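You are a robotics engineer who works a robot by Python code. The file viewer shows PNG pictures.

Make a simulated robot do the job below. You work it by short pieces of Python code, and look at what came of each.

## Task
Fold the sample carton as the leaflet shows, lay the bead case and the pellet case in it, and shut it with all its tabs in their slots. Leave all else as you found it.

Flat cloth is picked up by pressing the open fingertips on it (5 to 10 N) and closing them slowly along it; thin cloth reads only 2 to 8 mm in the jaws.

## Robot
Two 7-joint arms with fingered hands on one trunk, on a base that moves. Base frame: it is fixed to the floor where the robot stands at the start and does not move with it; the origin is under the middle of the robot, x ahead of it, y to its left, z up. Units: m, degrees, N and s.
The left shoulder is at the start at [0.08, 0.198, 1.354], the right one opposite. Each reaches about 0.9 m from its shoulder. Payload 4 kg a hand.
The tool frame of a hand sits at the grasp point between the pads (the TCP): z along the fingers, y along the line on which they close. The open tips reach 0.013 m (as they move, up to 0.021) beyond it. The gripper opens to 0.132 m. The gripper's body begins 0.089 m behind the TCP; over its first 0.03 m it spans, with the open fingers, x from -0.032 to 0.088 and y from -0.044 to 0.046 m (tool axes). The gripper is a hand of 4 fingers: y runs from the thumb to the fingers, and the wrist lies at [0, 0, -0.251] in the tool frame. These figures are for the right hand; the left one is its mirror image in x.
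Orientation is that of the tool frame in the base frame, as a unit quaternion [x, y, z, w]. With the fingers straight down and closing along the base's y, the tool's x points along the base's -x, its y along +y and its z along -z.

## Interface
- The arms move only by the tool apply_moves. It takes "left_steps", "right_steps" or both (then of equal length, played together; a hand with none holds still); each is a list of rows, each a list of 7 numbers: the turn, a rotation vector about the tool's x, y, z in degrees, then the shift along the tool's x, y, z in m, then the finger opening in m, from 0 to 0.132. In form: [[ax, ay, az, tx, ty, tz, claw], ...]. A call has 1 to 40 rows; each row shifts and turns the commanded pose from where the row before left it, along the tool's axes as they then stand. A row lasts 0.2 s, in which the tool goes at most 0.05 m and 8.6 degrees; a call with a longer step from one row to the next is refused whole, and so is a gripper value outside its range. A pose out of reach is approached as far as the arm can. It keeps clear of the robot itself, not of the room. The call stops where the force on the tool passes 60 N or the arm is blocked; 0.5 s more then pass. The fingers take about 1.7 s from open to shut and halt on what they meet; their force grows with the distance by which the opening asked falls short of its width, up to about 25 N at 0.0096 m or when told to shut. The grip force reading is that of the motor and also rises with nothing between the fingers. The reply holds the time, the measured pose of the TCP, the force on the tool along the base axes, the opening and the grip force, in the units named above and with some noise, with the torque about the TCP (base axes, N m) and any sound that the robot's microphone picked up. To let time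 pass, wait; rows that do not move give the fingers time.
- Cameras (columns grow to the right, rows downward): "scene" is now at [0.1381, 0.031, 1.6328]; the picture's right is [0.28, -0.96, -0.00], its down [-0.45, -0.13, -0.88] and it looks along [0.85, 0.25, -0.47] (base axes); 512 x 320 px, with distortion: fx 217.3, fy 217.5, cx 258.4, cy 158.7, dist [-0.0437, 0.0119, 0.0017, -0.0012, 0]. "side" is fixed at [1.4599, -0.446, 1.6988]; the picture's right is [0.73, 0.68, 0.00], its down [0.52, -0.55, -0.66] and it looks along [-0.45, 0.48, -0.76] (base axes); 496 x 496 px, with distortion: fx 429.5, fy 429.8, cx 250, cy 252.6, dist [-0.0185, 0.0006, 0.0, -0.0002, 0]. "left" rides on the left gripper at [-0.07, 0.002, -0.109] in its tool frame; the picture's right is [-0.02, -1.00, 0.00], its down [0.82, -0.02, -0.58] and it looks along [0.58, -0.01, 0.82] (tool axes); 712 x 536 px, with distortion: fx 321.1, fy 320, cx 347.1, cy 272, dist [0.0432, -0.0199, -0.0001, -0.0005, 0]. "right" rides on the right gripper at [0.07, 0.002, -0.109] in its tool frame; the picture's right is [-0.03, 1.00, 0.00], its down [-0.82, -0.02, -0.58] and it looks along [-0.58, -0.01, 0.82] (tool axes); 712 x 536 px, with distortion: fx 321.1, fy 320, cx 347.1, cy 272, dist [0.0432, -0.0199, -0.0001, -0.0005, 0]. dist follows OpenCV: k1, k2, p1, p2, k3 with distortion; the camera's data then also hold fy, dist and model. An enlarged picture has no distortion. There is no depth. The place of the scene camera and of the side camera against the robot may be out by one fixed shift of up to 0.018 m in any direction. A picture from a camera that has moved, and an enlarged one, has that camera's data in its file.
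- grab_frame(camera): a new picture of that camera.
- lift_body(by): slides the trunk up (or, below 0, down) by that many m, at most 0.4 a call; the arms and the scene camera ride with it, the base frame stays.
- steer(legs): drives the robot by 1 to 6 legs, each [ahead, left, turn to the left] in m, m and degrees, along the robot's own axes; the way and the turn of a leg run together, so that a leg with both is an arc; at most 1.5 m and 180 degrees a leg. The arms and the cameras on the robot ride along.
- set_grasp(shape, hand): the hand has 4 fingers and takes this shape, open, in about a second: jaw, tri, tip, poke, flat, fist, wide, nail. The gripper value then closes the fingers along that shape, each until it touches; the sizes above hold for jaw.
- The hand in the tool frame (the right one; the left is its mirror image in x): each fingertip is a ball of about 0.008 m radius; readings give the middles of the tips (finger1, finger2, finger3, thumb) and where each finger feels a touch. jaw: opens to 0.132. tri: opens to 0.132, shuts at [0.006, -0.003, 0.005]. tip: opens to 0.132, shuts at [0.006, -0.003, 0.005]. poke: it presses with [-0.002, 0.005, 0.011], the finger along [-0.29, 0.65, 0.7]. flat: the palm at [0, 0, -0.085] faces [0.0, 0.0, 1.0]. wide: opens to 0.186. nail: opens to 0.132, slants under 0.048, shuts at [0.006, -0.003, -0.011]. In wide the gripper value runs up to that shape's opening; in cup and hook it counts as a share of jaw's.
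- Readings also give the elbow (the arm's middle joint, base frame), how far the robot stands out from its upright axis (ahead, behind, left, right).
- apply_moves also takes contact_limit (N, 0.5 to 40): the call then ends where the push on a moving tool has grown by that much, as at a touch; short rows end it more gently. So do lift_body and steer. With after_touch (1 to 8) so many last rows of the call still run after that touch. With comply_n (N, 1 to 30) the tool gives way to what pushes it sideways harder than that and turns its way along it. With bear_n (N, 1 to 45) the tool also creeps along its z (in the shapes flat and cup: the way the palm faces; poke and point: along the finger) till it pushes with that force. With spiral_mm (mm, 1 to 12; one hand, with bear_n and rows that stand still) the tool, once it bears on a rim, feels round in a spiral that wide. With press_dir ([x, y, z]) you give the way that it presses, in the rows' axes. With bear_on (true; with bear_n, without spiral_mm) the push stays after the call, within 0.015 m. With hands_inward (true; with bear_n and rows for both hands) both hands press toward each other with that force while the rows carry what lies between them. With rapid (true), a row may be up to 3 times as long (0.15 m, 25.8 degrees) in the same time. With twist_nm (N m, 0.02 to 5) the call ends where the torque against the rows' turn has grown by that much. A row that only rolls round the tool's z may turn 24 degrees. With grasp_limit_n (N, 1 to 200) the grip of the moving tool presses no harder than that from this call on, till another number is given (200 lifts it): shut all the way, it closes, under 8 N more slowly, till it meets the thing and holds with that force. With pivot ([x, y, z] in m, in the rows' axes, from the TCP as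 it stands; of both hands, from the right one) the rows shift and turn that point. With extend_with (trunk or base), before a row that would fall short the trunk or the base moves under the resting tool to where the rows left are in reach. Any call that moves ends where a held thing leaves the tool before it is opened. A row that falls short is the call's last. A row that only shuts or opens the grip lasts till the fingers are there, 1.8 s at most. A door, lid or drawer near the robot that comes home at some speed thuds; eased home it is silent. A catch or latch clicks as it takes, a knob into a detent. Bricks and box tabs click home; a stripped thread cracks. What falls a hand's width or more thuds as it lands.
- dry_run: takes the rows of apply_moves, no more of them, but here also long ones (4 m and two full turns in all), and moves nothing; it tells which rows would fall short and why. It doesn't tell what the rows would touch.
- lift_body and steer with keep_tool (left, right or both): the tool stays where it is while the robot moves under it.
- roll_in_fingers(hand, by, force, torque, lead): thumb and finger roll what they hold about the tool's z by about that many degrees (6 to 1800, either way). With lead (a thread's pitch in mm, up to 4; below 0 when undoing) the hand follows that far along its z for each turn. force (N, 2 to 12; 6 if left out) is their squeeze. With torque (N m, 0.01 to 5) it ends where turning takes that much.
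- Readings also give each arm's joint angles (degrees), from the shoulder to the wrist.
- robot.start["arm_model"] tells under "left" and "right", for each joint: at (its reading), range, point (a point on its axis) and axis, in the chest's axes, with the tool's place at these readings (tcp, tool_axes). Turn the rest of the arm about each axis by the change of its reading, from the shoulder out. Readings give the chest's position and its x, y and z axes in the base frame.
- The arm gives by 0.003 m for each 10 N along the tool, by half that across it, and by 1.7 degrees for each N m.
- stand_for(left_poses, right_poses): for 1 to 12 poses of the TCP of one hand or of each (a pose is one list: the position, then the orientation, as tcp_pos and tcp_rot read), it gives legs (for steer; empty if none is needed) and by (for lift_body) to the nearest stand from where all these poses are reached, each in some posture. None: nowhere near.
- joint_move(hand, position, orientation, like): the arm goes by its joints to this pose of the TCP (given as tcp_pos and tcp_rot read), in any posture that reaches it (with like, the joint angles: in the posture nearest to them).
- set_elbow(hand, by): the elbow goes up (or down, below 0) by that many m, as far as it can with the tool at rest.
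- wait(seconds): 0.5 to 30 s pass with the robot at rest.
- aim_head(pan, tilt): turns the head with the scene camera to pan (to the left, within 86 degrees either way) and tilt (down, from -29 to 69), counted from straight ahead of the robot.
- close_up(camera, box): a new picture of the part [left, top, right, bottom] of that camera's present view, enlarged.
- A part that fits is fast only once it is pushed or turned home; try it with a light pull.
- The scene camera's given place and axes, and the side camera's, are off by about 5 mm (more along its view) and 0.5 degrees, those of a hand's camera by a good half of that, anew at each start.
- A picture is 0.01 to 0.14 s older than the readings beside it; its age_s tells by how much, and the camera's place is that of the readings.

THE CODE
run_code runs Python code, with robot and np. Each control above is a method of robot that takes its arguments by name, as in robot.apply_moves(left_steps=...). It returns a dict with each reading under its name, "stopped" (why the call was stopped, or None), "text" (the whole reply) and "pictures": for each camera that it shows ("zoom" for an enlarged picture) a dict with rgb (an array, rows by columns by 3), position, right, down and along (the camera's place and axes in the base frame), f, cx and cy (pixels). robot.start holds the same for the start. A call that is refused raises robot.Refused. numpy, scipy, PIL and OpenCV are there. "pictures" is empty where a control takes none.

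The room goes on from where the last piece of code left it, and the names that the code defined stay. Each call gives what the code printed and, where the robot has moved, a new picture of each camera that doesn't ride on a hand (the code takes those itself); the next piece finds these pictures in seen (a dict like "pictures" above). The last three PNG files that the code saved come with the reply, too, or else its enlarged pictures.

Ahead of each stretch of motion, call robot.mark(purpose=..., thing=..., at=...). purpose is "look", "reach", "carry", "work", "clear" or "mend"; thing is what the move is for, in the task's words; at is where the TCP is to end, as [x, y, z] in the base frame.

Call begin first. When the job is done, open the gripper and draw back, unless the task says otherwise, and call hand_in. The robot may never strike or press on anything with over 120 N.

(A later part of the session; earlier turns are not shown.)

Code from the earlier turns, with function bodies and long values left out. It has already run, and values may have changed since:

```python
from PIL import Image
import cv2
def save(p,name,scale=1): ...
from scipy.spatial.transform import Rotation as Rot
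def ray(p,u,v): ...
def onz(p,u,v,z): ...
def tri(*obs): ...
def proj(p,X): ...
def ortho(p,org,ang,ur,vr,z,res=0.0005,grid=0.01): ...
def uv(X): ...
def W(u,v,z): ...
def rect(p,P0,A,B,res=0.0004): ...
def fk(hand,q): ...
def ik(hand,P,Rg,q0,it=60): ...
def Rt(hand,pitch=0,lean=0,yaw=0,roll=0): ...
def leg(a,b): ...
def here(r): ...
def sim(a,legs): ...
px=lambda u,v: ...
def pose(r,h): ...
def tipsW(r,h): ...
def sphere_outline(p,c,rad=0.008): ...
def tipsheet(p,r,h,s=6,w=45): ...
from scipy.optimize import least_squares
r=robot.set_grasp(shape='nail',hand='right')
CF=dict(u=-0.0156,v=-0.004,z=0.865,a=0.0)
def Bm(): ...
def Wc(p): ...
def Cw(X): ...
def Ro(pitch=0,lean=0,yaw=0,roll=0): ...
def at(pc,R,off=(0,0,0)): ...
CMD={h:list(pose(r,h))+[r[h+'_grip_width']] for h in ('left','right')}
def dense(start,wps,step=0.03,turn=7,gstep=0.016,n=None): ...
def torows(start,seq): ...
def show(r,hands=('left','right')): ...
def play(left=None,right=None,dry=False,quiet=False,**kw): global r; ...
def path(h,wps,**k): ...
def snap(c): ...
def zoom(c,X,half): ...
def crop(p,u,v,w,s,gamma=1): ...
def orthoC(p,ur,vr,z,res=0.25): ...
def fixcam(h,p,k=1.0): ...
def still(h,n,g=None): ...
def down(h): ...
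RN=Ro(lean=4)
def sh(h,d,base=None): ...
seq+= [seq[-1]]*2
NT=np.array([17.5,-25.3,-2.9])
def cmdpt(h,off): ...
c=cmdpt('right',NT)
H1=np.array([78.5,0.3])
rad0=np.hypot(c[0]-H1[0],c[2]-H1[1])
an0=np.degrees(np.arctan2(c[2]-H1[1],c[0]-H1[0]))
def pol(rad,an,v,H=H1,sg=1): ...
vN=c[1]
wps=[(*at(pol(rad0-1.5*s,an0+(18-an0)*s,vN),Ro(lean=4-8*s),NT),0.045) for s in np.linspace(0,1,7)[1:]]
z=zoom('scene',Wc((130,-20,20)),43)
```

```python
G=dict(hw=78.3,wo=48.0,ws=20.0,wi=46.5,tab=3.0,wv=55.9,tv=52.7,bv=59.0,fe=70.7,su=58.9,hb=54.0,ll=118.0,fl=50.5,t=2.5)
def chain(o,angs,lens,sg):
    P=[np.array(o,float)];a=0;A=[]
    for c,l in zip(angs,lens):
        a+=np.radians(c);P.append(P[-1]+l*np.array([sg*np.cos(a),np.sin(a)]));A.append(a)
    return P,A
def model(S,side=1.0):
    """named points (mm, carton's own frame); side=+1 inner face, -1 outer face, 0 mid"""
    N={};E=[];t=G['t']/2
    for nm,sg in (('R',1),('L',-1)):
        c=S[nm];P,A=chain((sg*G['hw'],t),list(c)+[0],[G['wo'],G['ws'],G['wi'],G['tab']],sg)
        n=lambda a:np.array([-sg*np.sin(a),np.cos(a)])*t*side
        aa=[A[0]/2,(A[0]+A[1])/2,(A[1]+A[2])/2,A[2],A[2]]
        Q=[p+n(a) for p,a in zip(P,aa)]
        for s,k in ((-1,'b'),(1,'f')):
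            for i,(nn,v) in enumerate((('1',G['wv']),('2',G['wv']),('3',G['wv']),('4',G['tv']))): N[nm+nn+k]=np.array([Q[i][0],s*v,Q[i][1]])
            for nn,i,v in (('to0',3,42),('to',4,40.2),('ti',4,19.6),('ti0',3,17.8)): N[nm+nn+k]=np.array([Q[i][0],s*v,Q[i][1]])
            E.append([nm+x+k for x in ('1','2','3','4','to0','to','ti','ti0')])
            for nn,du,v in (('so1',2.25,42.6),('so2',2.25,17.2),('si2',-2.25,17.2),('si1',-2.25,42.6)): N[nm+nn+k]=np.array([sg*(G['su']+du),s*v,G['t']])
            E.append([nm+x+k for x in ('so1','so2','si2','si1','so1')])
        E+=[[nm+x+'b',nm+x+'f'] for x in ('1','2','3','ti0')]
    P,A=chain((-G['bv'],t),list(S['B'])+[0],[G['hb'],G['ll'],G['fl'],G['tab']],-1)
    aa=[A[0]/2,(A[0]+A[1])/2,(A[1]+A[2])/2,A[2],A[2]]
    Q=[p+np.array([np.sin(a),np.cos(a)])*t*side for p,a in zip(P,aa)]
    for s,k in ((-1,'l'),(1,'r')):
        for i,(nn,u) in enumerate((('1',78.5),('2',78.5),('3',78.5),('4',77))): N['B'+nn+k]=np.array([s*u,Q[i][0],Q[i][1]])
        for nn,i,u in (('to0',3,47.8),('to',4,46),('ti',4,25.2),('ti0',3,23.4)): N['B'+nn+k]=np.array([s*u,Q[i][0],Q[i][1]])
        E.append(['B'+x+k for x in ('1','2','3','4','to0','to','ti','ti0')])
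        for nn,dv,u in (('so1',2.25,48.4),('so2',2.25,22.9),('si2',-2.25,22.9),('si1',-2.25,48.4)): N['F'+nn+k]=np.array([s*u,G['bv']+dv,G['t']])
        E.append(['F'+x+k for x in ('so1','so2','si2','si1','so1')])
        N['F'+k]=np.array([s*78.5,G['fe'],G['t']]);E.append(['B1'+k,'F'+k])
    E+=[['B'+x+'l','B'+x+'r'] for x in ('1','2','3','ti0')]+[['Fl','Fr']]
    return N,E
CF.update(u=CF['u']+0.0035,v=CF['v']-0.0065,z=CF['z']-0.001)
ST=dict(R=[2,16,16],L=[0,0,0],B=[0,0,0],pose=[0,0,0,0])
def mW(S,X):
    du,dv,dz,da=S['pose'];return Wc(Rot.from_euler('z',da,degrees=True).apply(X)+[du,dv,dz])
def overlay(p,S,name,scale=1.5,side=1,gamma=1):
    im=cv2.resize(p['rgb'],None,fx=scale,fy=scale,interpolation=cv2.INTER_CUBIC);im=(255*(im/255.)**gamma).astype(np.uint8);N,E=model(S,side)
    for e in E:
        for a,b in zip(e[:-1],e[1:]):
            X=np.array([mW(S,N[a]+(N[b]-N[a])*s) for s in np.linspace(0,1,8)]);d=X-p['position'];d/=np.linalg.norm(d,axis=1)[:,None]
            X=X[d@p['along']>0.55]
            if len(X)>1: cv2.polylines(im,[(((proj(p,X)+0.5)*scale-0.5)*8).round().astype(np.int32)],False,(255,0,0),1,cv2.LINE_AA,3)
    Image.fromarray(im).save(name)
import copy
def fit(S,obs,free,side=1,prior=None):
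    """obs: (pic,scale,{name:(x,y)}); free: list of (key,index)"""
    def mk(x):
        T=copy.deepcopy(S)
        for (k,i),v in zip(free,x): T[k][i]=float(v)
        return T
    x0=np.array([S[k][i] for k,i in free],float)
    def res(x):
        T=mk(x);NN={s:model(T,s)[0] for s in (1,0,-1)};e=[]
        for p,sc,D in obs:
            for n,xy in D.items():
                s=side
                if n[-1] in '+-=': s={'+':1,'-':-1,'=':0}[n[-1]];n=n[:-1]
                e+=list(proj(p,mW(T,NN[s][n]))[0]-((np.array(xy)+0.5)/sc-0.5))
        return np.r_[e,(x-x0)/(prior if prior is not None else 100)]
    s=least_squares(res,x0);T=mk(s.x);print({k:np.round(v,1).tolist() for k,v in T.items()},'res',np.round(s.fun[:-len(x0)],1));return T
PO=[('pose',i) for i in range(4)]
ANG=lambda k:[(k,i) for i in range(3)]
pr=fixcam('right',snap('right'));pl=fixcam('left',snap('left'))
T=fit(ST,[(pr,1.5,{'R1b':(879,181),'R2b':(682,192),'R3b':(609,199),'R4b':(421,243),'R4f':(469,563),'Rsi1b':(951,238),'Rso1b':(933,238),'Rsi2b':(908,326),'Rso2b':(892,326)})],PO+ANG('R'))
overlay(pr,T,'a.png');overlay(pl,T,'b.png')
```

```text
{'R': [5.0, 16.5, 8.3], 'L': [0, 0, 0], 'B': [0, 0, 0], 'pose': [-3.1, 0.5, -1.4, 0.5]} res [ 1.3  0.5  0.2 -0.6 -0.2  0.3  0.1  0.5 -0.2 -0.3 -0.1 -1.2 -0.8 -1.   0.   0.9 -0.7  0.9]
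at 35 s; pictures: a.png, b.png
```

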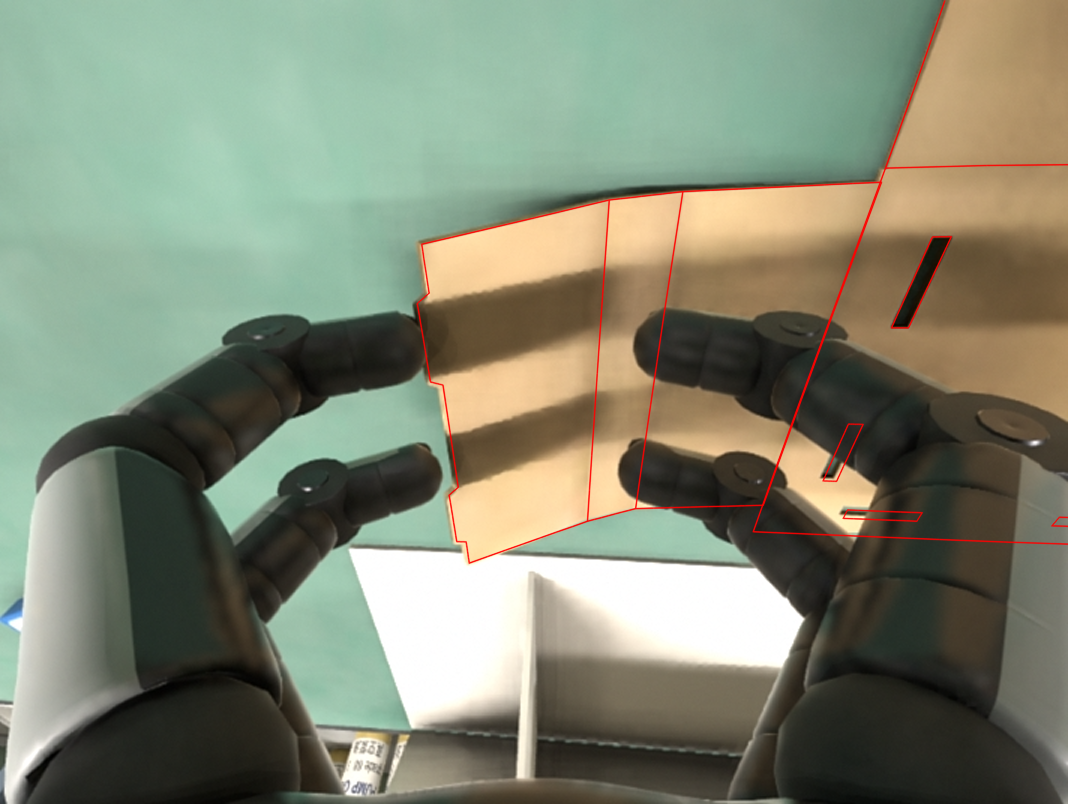

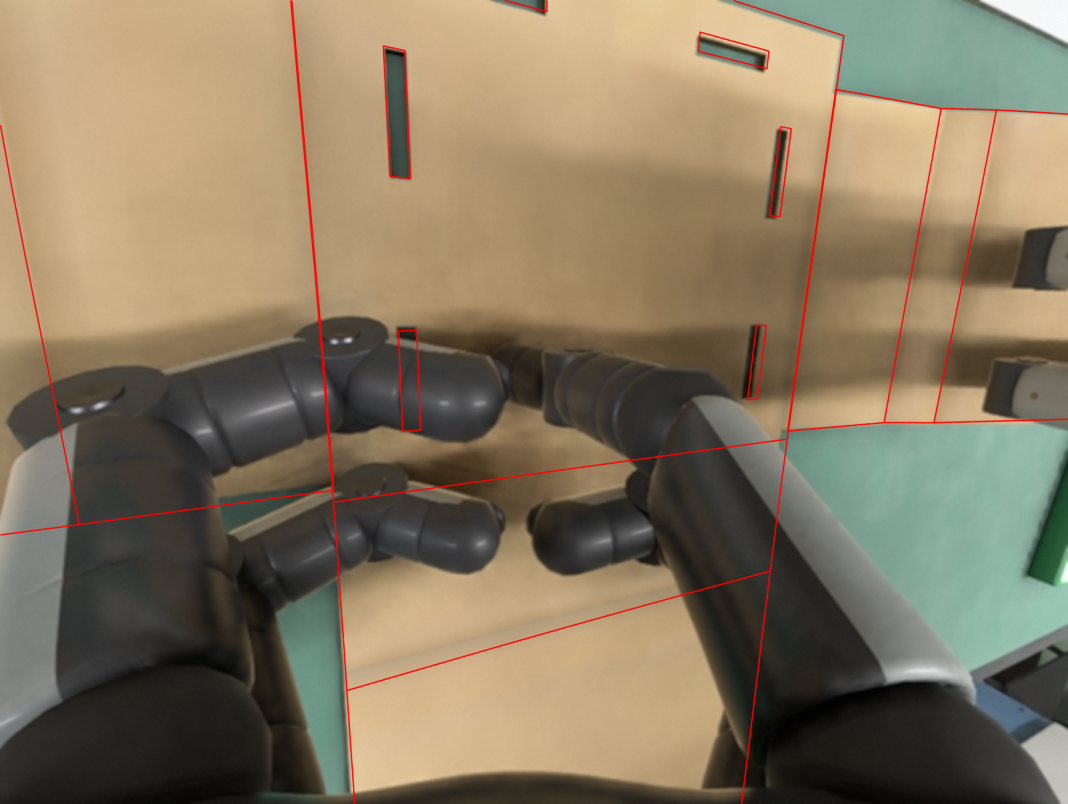

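```python
ST=T
def tipof(c,extra=None,sg=1):
    P,A=chain((0,0),c,[G['wo'],G['ws'],G['wi']+(G['tab'] if extra is None else extra)],sg);return P[-1]
c=cmdpt('right',NT);t0=tipof(ST['R']);print(c,t0)
c0=np.array([5,14,11.]);c1=np.array([22,31,31.])
wps=[]
for s in np.linspace(0,1,11)[1:]:
    d=tipof(c0+s*(c1-c0))-tipof(c0)
    wps.append((*at((c[0]+d[0],c[1],c[2]+d[1]),Ro(lean=-4-17*s),NT),0.045))
print(Cw(wps[-1][0]),Cw(wps[-1][0]-0.251*wps[-1][1][:,2]))
play(right=wps,dry=True)
robot.mark(purpose='work',thing='sample carton',at=wps[-1][0].tolist())
play(right=wps+[wps[-1]]*3)
z=zoom('right',pose(r,'right')[0]+pose(r,'right')[1]@NT/1000,60);save(z,'a.png',1.5)
z=zoom('scene',Wc((130,-20,20)),43);save(z,'b.png',2)
pr=fixcam('right',snap('right'));ST['R']=list(c1);overlay(pr,ST,'c.png')
```

```text
[187.3144 -32.2903  37.7932] [109.382  36.105]
[116.8534 -14.7903  73.7569] [ 26.9031 -14.7903 308.0856]
10 rows: every row is in reach
right fingertips at the last pose, as now bent (base frame): [[1.009, 0.008, 0.937], [1.019, 0.043, 0.937], [1.074, 0.026, 0.959], [1.063, -0.008, 0.957]]
t 37.5 stopped None
  right tcp [113.6 -16.   73.3] cmd-err [-3.3 -1.3 -0.5] 0.4 F [-0.2 -0.6 -0.5] T [ 0.01  0.02 -0.01] w 0.0442 gf 0.1 q [-29  20  41  43 101 146  53]
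  * left_mean force [-2.19, 0.3, 11.55]
  * left_still pressing with 12
  * left_touch [None, None, None, [0.0056, 0.0002, 0.0127]]
  * right_mean force [0.03, -0.21, -0.29]
  * right joints allow a turn about the tool's z of [130.0, -240.0]
at 38 s; pictures: scene, side, a.png, b.png, c.png
```

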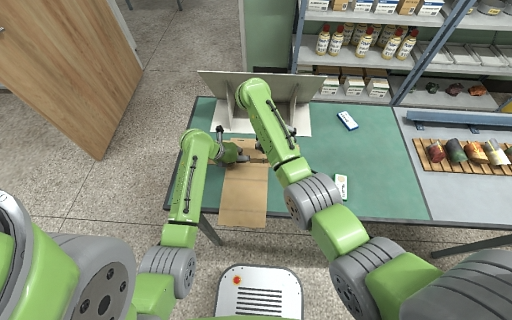

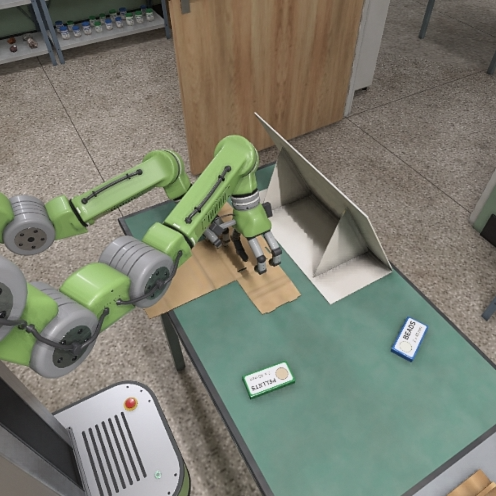

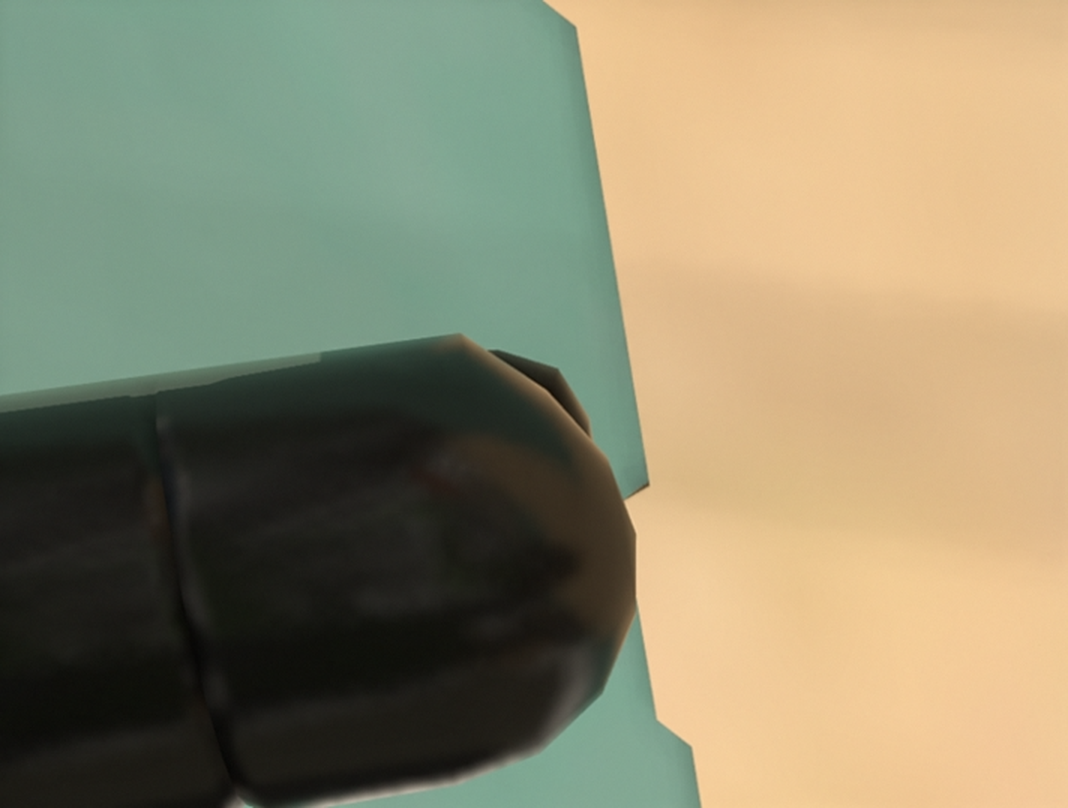

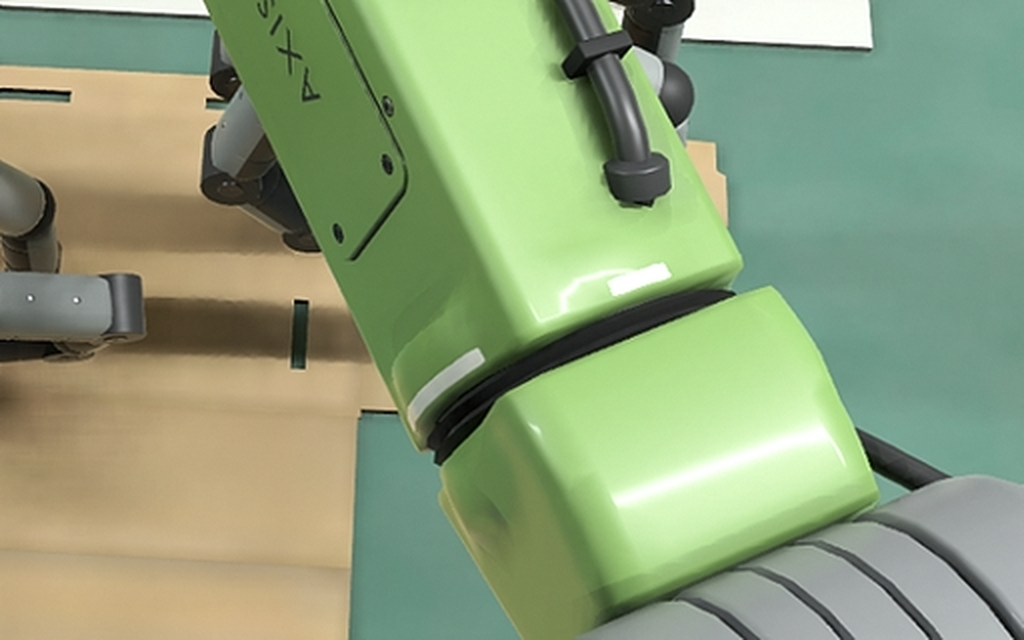

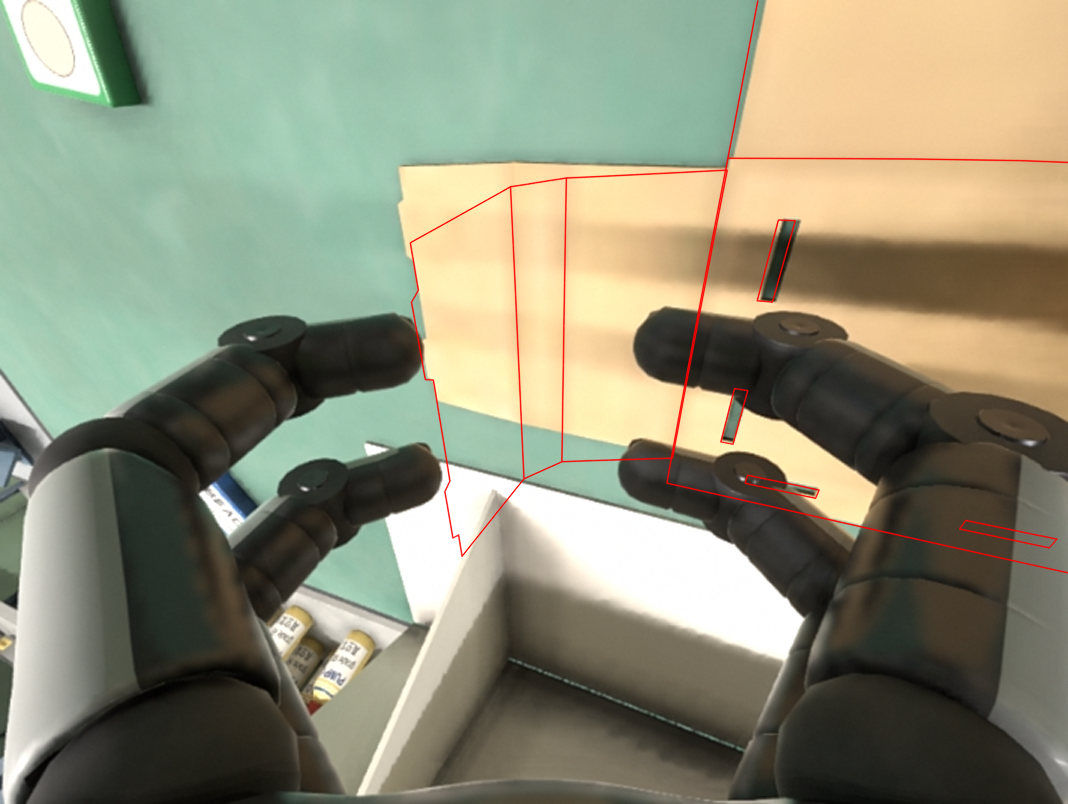

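```python
ST['R']=[0,0,0]
T=fit(ST,[(pr,1.5,{'R1b':(729,168),'R3b':(512,163),'R4b':(401,167),'R4f':(437,402),'Rtob':(398,203),'Rtib':(406,255),'Rsi1b':(800,220),'Rso1b':(783,220),'Rsi2b':(775,300),'Rso2b':(761,299)})],PO+ANG('R'),prior=np.array([100,100,100,100,5,5,5]))
ST=T
overlay(pr,T,'a.png');overlay(fixcam('left',snap('left')),T,'b.png')
N3=np.array([-18,-25.3,-2.5])
stages=[(0,0,4,5),(8,8,6,5),(17,24,8,5),(26,38,10,0),(28,38,10,-22)]
for zz,p_,l_,y_ in stages:
    p,R=at((195,27,zz),Ro(pitch=p_,lean=l_,yaw=y_),N3)
    print(zz,[np.round(Cw(p+R@np.array(q)/1000)).tolist() for q in ((18,-31,-11),(18,30,-11),(-18,30,-11),(18,-62,-45),(18,62,-45),(80,0,-105),(0,0,-251))])
seq=path('right',[(*at((205,27,25),Ro(lean=4,yaw=5),N3),0.045)]+[(*at((195,27,zz),Ro(pitch=p_,lean=l_,yaw=y_),N3),0.045) for zz,p_,l_,y_ in stages])
play(right=seq,dry=True);
```

```text
{'R': [1.7, -1.5, -3.1], 'L': [0, 0, 0], 'B': [0, 0, 0], 'pose': [-3.6, 0.5, -0.1, -0.1]} res [ 1.  -0.4  0.5 -0.2 -1.1  0.1 -0.4 -0.1  0.5 -0.1  1.1  0.8 -0.3 -0.4 -0.4 -1.   0.   1.1 -0.8  0.7]
0 [[204.0, -8.0, 8.0], [144.0, -14.0, 12.0], [141.0, 22.0, 12.0], [238.0, -5.0, 40.0], [114.0, -16.0, 48.0], [186.0, -72.0, 104.0], [189.0, 8.0, 250.0]]
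8 [[204.0, -9.0, 11.0], [144.0, -14.0, 17.0], [141.0, 21.0, 22.0], [239.0, -11.0, 41.0], [116.0, -22.0, 54.0], [189.0, -85.0, 98.0], [200.0, -25.0, 253.0]]
17 [[203.0, -9.0, 9.0], [143.0, -14.0, 18.0], [142.0, 19.0, 32.0], [239.0, -20.0, 36.0], [117.0, -30.0, 53.0], [189.0, -105.0, 74.0], [211.0, -90.0, 238.0]]
26 [[198.0, -7.0, 10.0], [138.0, -7.0, 20.0], [142.0, 22.0, 42.0], [233.0, -28.0, 31.0], [111.0, -28.0, 52.0], [174.0, -113.0, 51.0], [202.0, -140.0, 212.0]]
28 [[185.0, -5.0, 12.0], [129.0, 17.0, 22.0], [144.0, 42.0, 44.0], [210.0, -38.0, 33.0], [97.0, 8.0, 54.0], [123.0, -95.0, 53.0], [139.0, -131.0, 214.0]]
14 rows: every row is in reach
right fingertips at the last pose, as now bent (base frame): [[1.066, 0.043, 0.886], [1.087, 0.063, 0.908], [1.134, 0.025, 0.897], [1.113, 0.006, 0.876]]
at 38 s; pictures: scene, side, a.png, b.png
```

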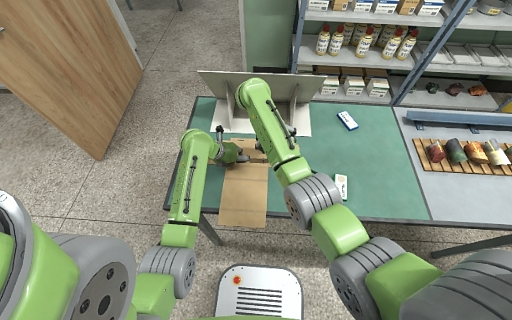

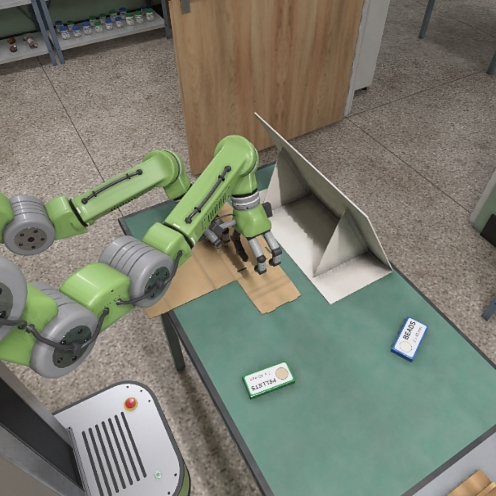

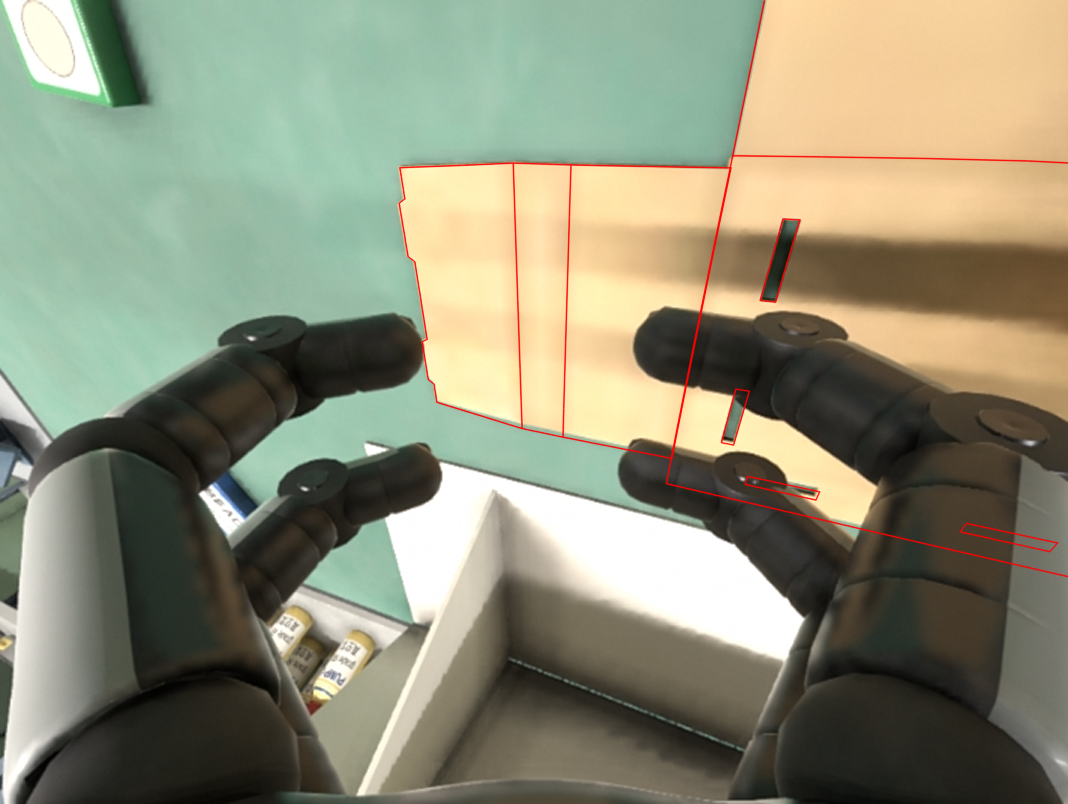

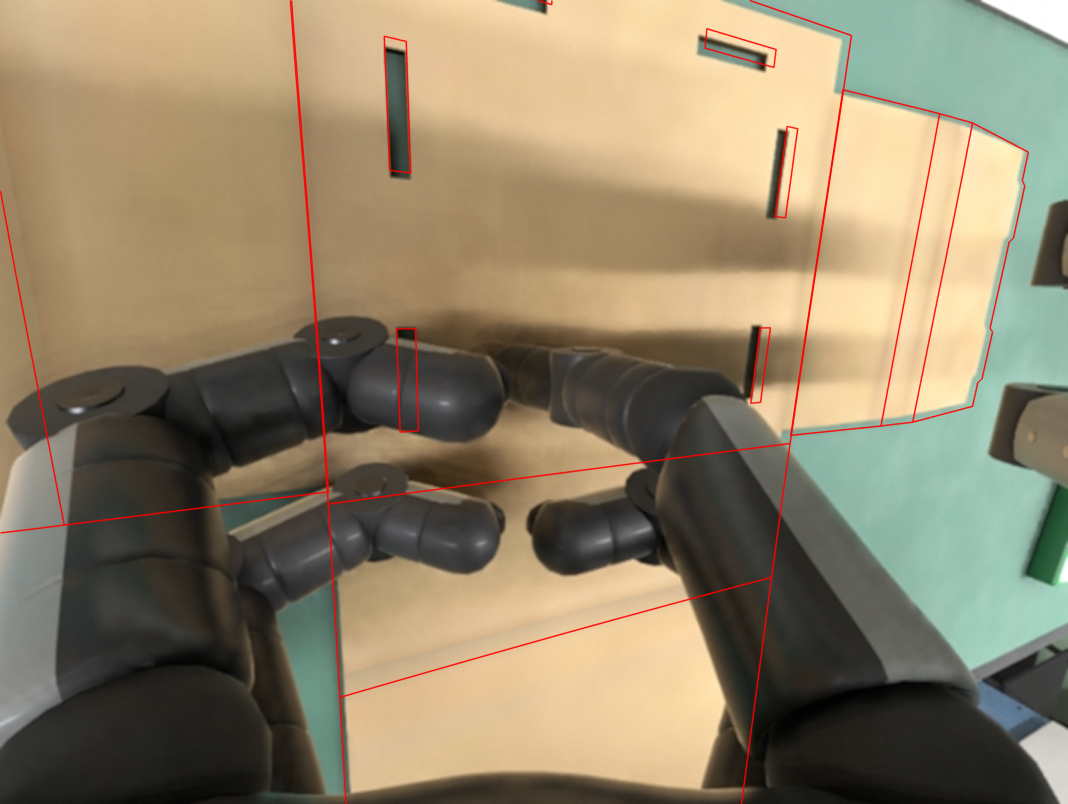

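```python
def rebase(S):
    du,dv,dz,da=S['pose'];d=uv(Wc((du,dv,dz)));CF.update(u=d[0],v=d[1],z=d[2],a=CF['a']+da);S['pose']=[0,0,0,0]
ST['pose']=[-3.4,0.3,0,0.2];ST['R']=[0,0,0];rebase(ST)
robot.mark(purpose='work',thing='sample carton',at=CMD['left'][0].tolist())
play(left=still('left',3),bear_n=18,press_dir=down('left'),bear_on=True,quiet=True)
RN=Ro(pitch=-1,lean=4,yaw=5)
w=at((203,28,1.5),RN,N3)
robot.mark(purpose='mend',thing='sample carton',at=w[0].tolist())
play(right=path('right',[(*at((203,28,14),RN,N3),0.045)],step=0.03)+[(*at((203,28,6),RN,N3),0.045),(*w,0.045)])
def pt(h,off): p,R=pose(r,h);return Cw(p+R@np.array(off)/1000)
print(pt('right',N3))
c=pt('right',N3);d=196-2.5-c[0]
seq=still('right',4)+path('right',[(sh('right',(d,28-c[1],0)),RN,0.045)],n=6)
play(right=seq+[seq[-1]]*2,bear_n=3,press_dir=down('right'))
print(pt('right',N3),r['right_fingertips'])
z=zoom('right',Wc((196,20,3)),60);save(z,'a.png',1.5)
z=zoom('side',Wc((200,10,10)),42);save(z,'b.png',2)
```

```text
t 39.9 stopped None
  right tcp [176.8   7.5   1.7] cmd-err [-2.5 -0.3  0.6] 0.3 F [ 0.2  0.3 -0.1] T [0.   0.02 0.01] w 0.0442 gf 0.1 q [-10  18  28  55 140 126  50]
  * left_still pressing with 18
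  * left_touch [None, None, None, [0.006, 0.0003, 0.013]]
  * right joints allow a turn about the tool's z of [120.0, -230.0]
[200.6253  27.5457   2.0328]
t 42.8 stopped None
  right tcp [170.8   9.2  -4.8] cmd-err [0. 0. 0.] 0.7 F [ 4.4 -1.2  3.8] T [ 0.11 -0.07 -0.16] w 0.0447 gf 0.1 q [-11  18  26  55 140 125  52]
  * left_mean force [-2.45, -0.47, 17.08]
  * left_still pressing with 18
  * left_touch [None, None, None, [0.006, -0.0003, 0.0118]]
  * right_mean force [3.87, -2.6, 4.23]
  * right_touch [None, None, [-0.0196, -0.0282, -0.0036], None]
  * right joints allow a turn about the tool's z of [120.0, -230.0]
[194.7815  29.1667  -4.2292] [[0.0186, 0.0298, -0.0112], [-0.0182, 0.0298, -0.0109], [-0.0169, -0.033, -0.0103], [0.0179, -0.0308, -0.0108]]
at 43 s; pictures: scene, side, a.png, b.png
```

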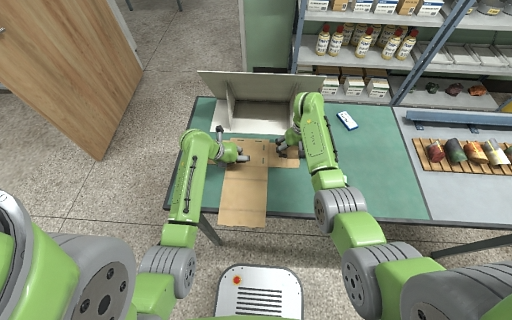

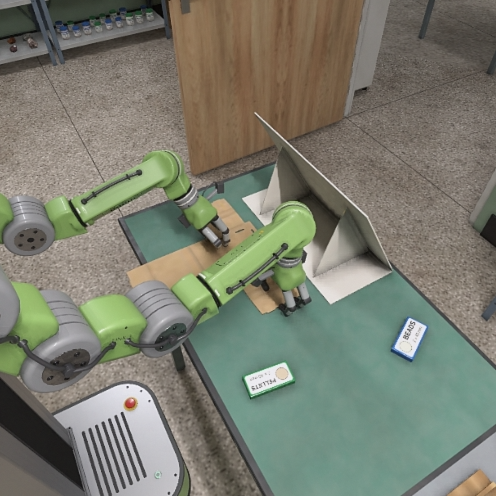

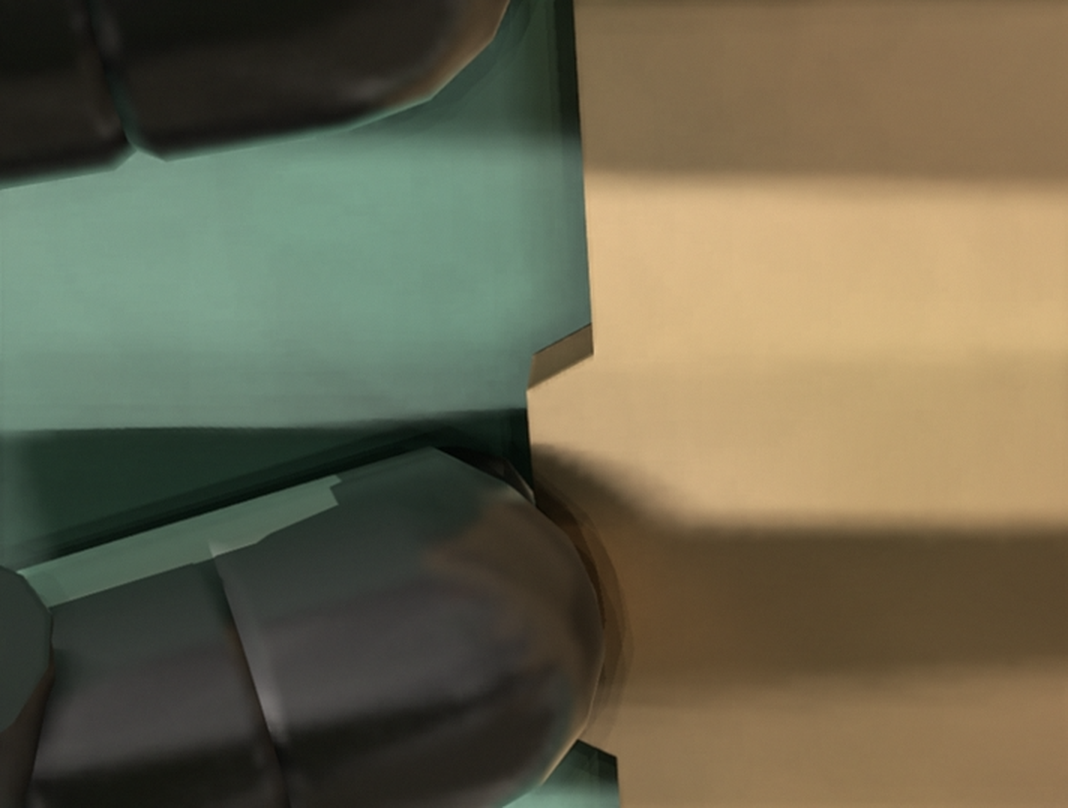

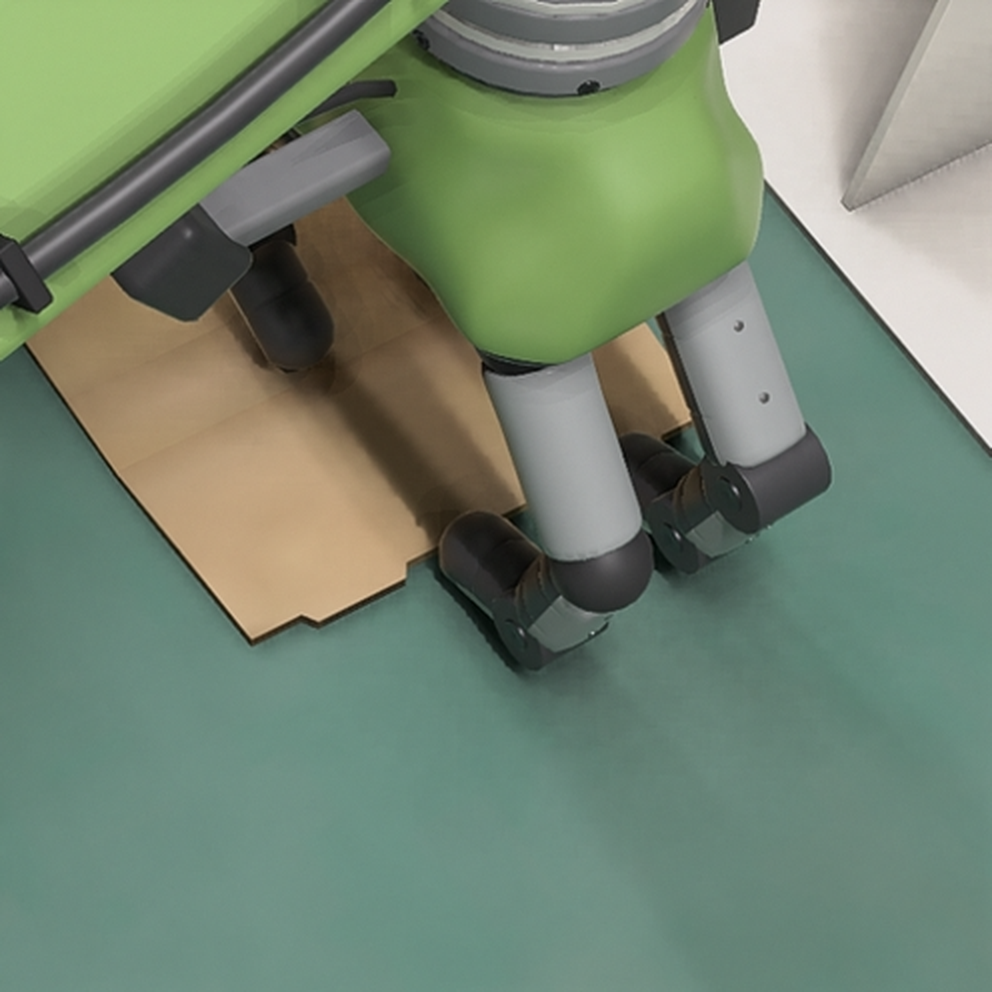

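```python
def tdir(h,d): return [float(x) for x in CMD[h][1].T@(Bm()@np.array(d,float))]
c=cmdpt('right',N3);print(c)
st=[(-1.2,-3.5,-1,4),(-1.3,0,-1,4),(-1.4,4,3,5),(-1.7,8,8,6),(-2.1,11,13,6.5),(-2.6,14,18,7),(-3.2,17,23,8)]
seq=[(*at((c[0]+du,c[1],zz),Ro(pitch=p_,lean=l_,yaw=5),N3),0.045) for du,zz,p_,l_ in st]
robot.mark(purpose='work',thing='sample carton',at=seq[-1][0].tolist())
play(right=seq+[seq[-1]]*2,bear_n=4.5,press_dir=tdir('right',(-1,0,0)))
print(pt('right',N3),np.round(Cw(tipsW(r,'right')),1))
pr=fixcam('right',snap('right'));save(pr,'a.png',1.5)
z=zoom('side',Wc((190,0,15)),42);save(z,'b.png',2)
z=zoom('right',pose(r,'right')[0]+pose(r,'right')[1]@np.array([0,-0.026,-0.005]),80);save(z,'c.png',1.5)
```

```text
[194.5689  29.4231  -4.3847]
t 44.9 stopped None
  right tcp [169.8  10.5  10.2] cmd-err [0. 0. 0.] 0.2 F [5.5 1.2 1.2] T [ 0.04  0.01 -0.09] w 0.0439 gf 0.0 q [-10  -1  28  82 154 102  65]
  * left_mean force [-2.91, -0.33, 16.35]
  * left_still pressing with 18
  * left_touch [None, None, None, [0.0049, 0.0009, 0.0125]]
  * right_mean force [5.54, -0.34, 0.59]
  * right_touch [None, None, [-0.0142, -0.0271, -0.0028], None]
  * right joints allow a turn about the tool's z of [100.0, -240.0]
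[194.7983  28.23    15.9635] [[142.6 -13.3  17.3]
 [141.7  20.7  31.3]
 [200.8  25.6  23. ]
 [202.4  -7.6   8.9]]
at 45 s; pictures: scene, side, a.png, b.png, c.png
```

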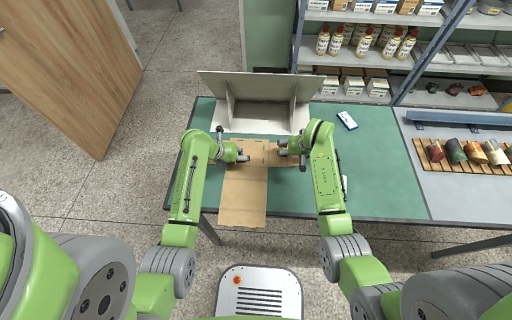

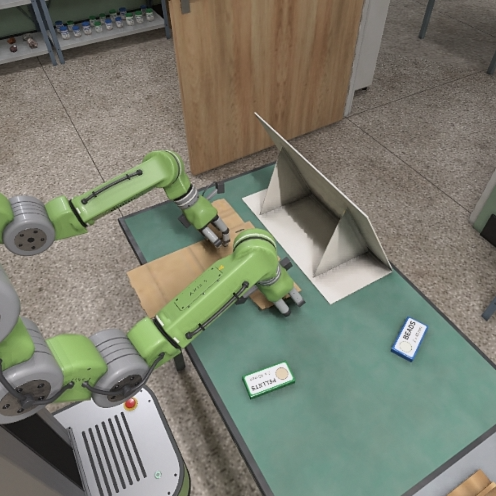

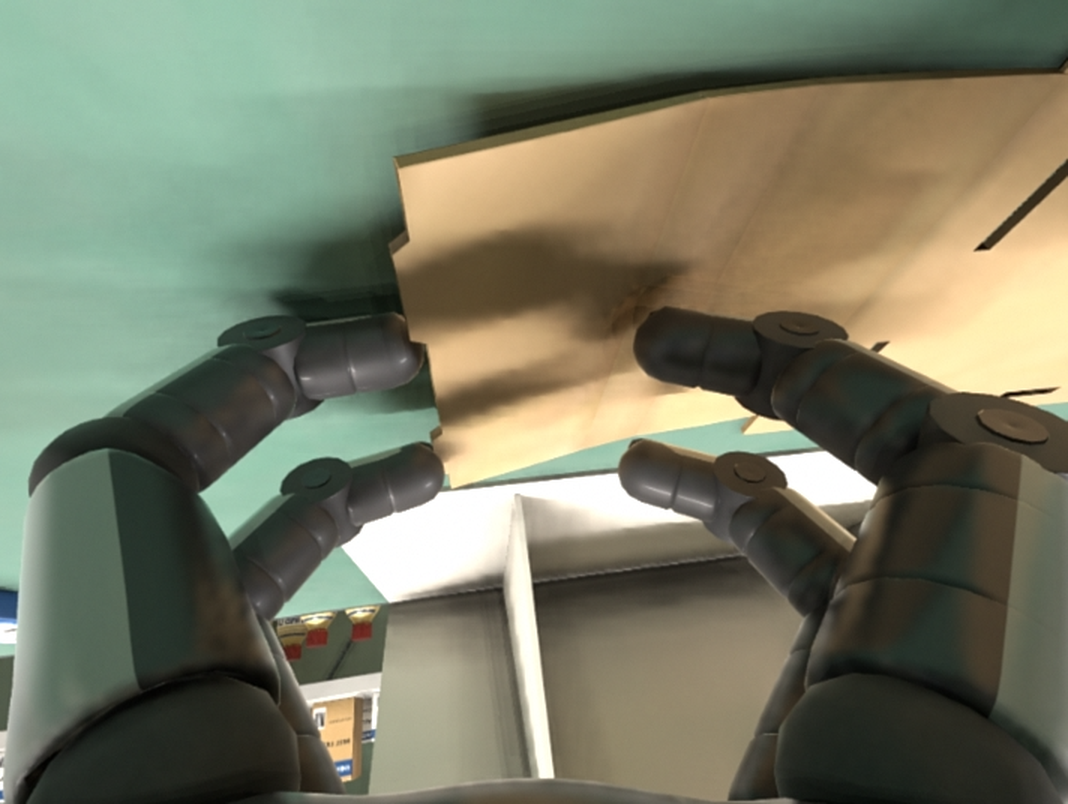

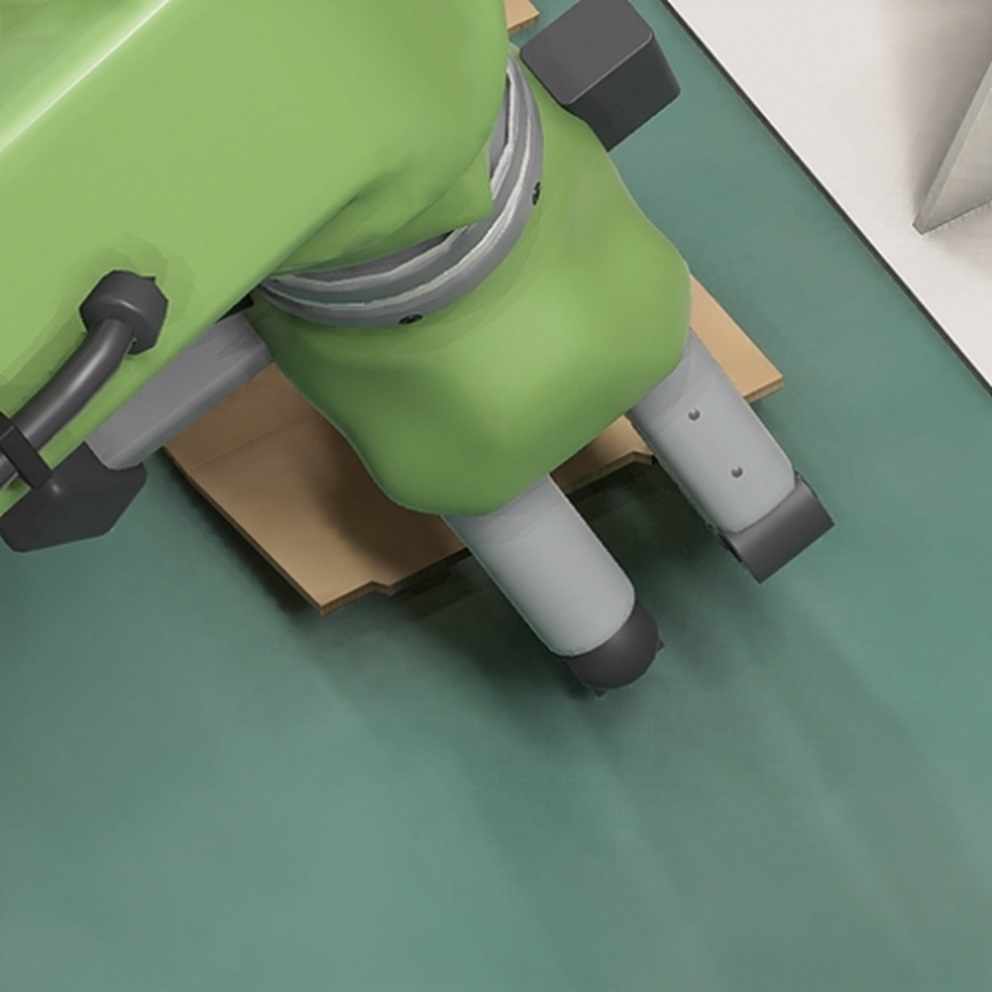

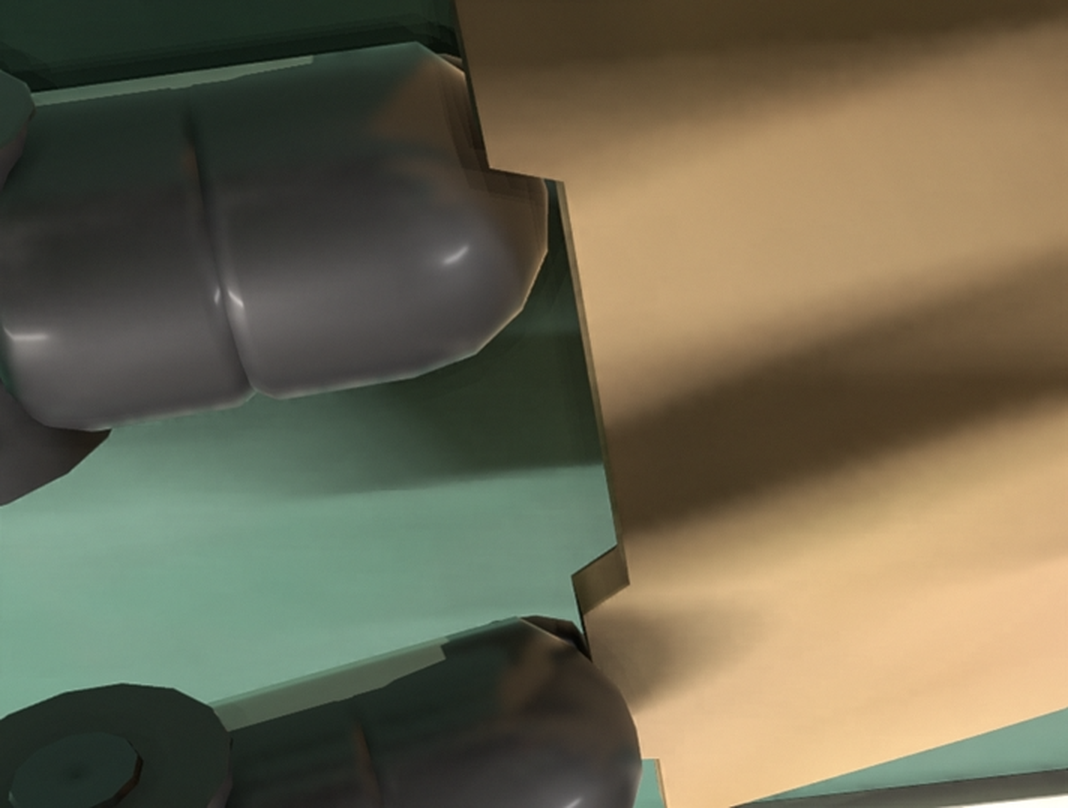

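```python
N3b=np.array([-15,-25.8,-2.7])
c=cmdpt('right',N3b);print(c)
st=[(-0.4,3.5,28,8.5,4),(-0.9,7,33,9,2),(-1.5,10,37,10,-2),(-1.9,11,38,10,-8),(-2.2,11.5,38,10,-15),(-2.5,12,38,10,-22)]
seq=[(*at((c[0]+du,c[1],c[2]+dz),Ro(pitch=p_,lean=l_,yaw=y_),N3b),0.045) for du,dz,p_,l_,y_ in st]
robot.mark(purpose='work',thing='sample carton',at=seq[-1][0].tolist())
play(right=seq+[seq[-1]]*2,bear_n=4.5,press_dir=tdir('right',(-1,0,-0.1)))
print(pt('right',N3b),np.round(Cw(tipsW(r,'right')),1))
pr=fixcam('right',snap('right'));save(pr,'a.png',1.5)
z=zoom('side',Wc((190,0,15)),42);save(z,'b.png',2)
z=zoom('right',pose(r,'right')[0]+pose(r,'right')[1]@np.array([0,-0.026,-0.005]),80);save(z,'c.png',1.5)
```

```text
[195.3387  25.5343  14.8744]
t 47.0 stopped None
  right tcp [162.3  25.6  21. ] cmd-err [0. 0. 0.] 0.2 F [ 2.8 -0.1  0.6] T [-0.02  0.01  0.08] w 0.045 gf 0.1 q [-22  -4  23  87 136  85 112]
  * left_mean force [-3.26, -0.56, 18.78]
  * left_still pressing with 18
  * left_touch [None, None, None, [0.0064, 0.0005, 0.013]]
  * right_mean force [1.0, -0.77, -0.15]
  * right_touch [None, None, None, [0.0206, -0.0489, -0.0306]]
  * right joints allow a turn about the tool's z of [60.0, -290.0]
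[191.5079  24.6792  27.607 ] [[128.4  16.7  23.2]
 [142.5  41.3  44.3]
 [193.7  19.9  35.9]
 [181.6  -4.5  13. ]]
at 47 s; pictures: scene, side, a.png, b.png, c.png
```

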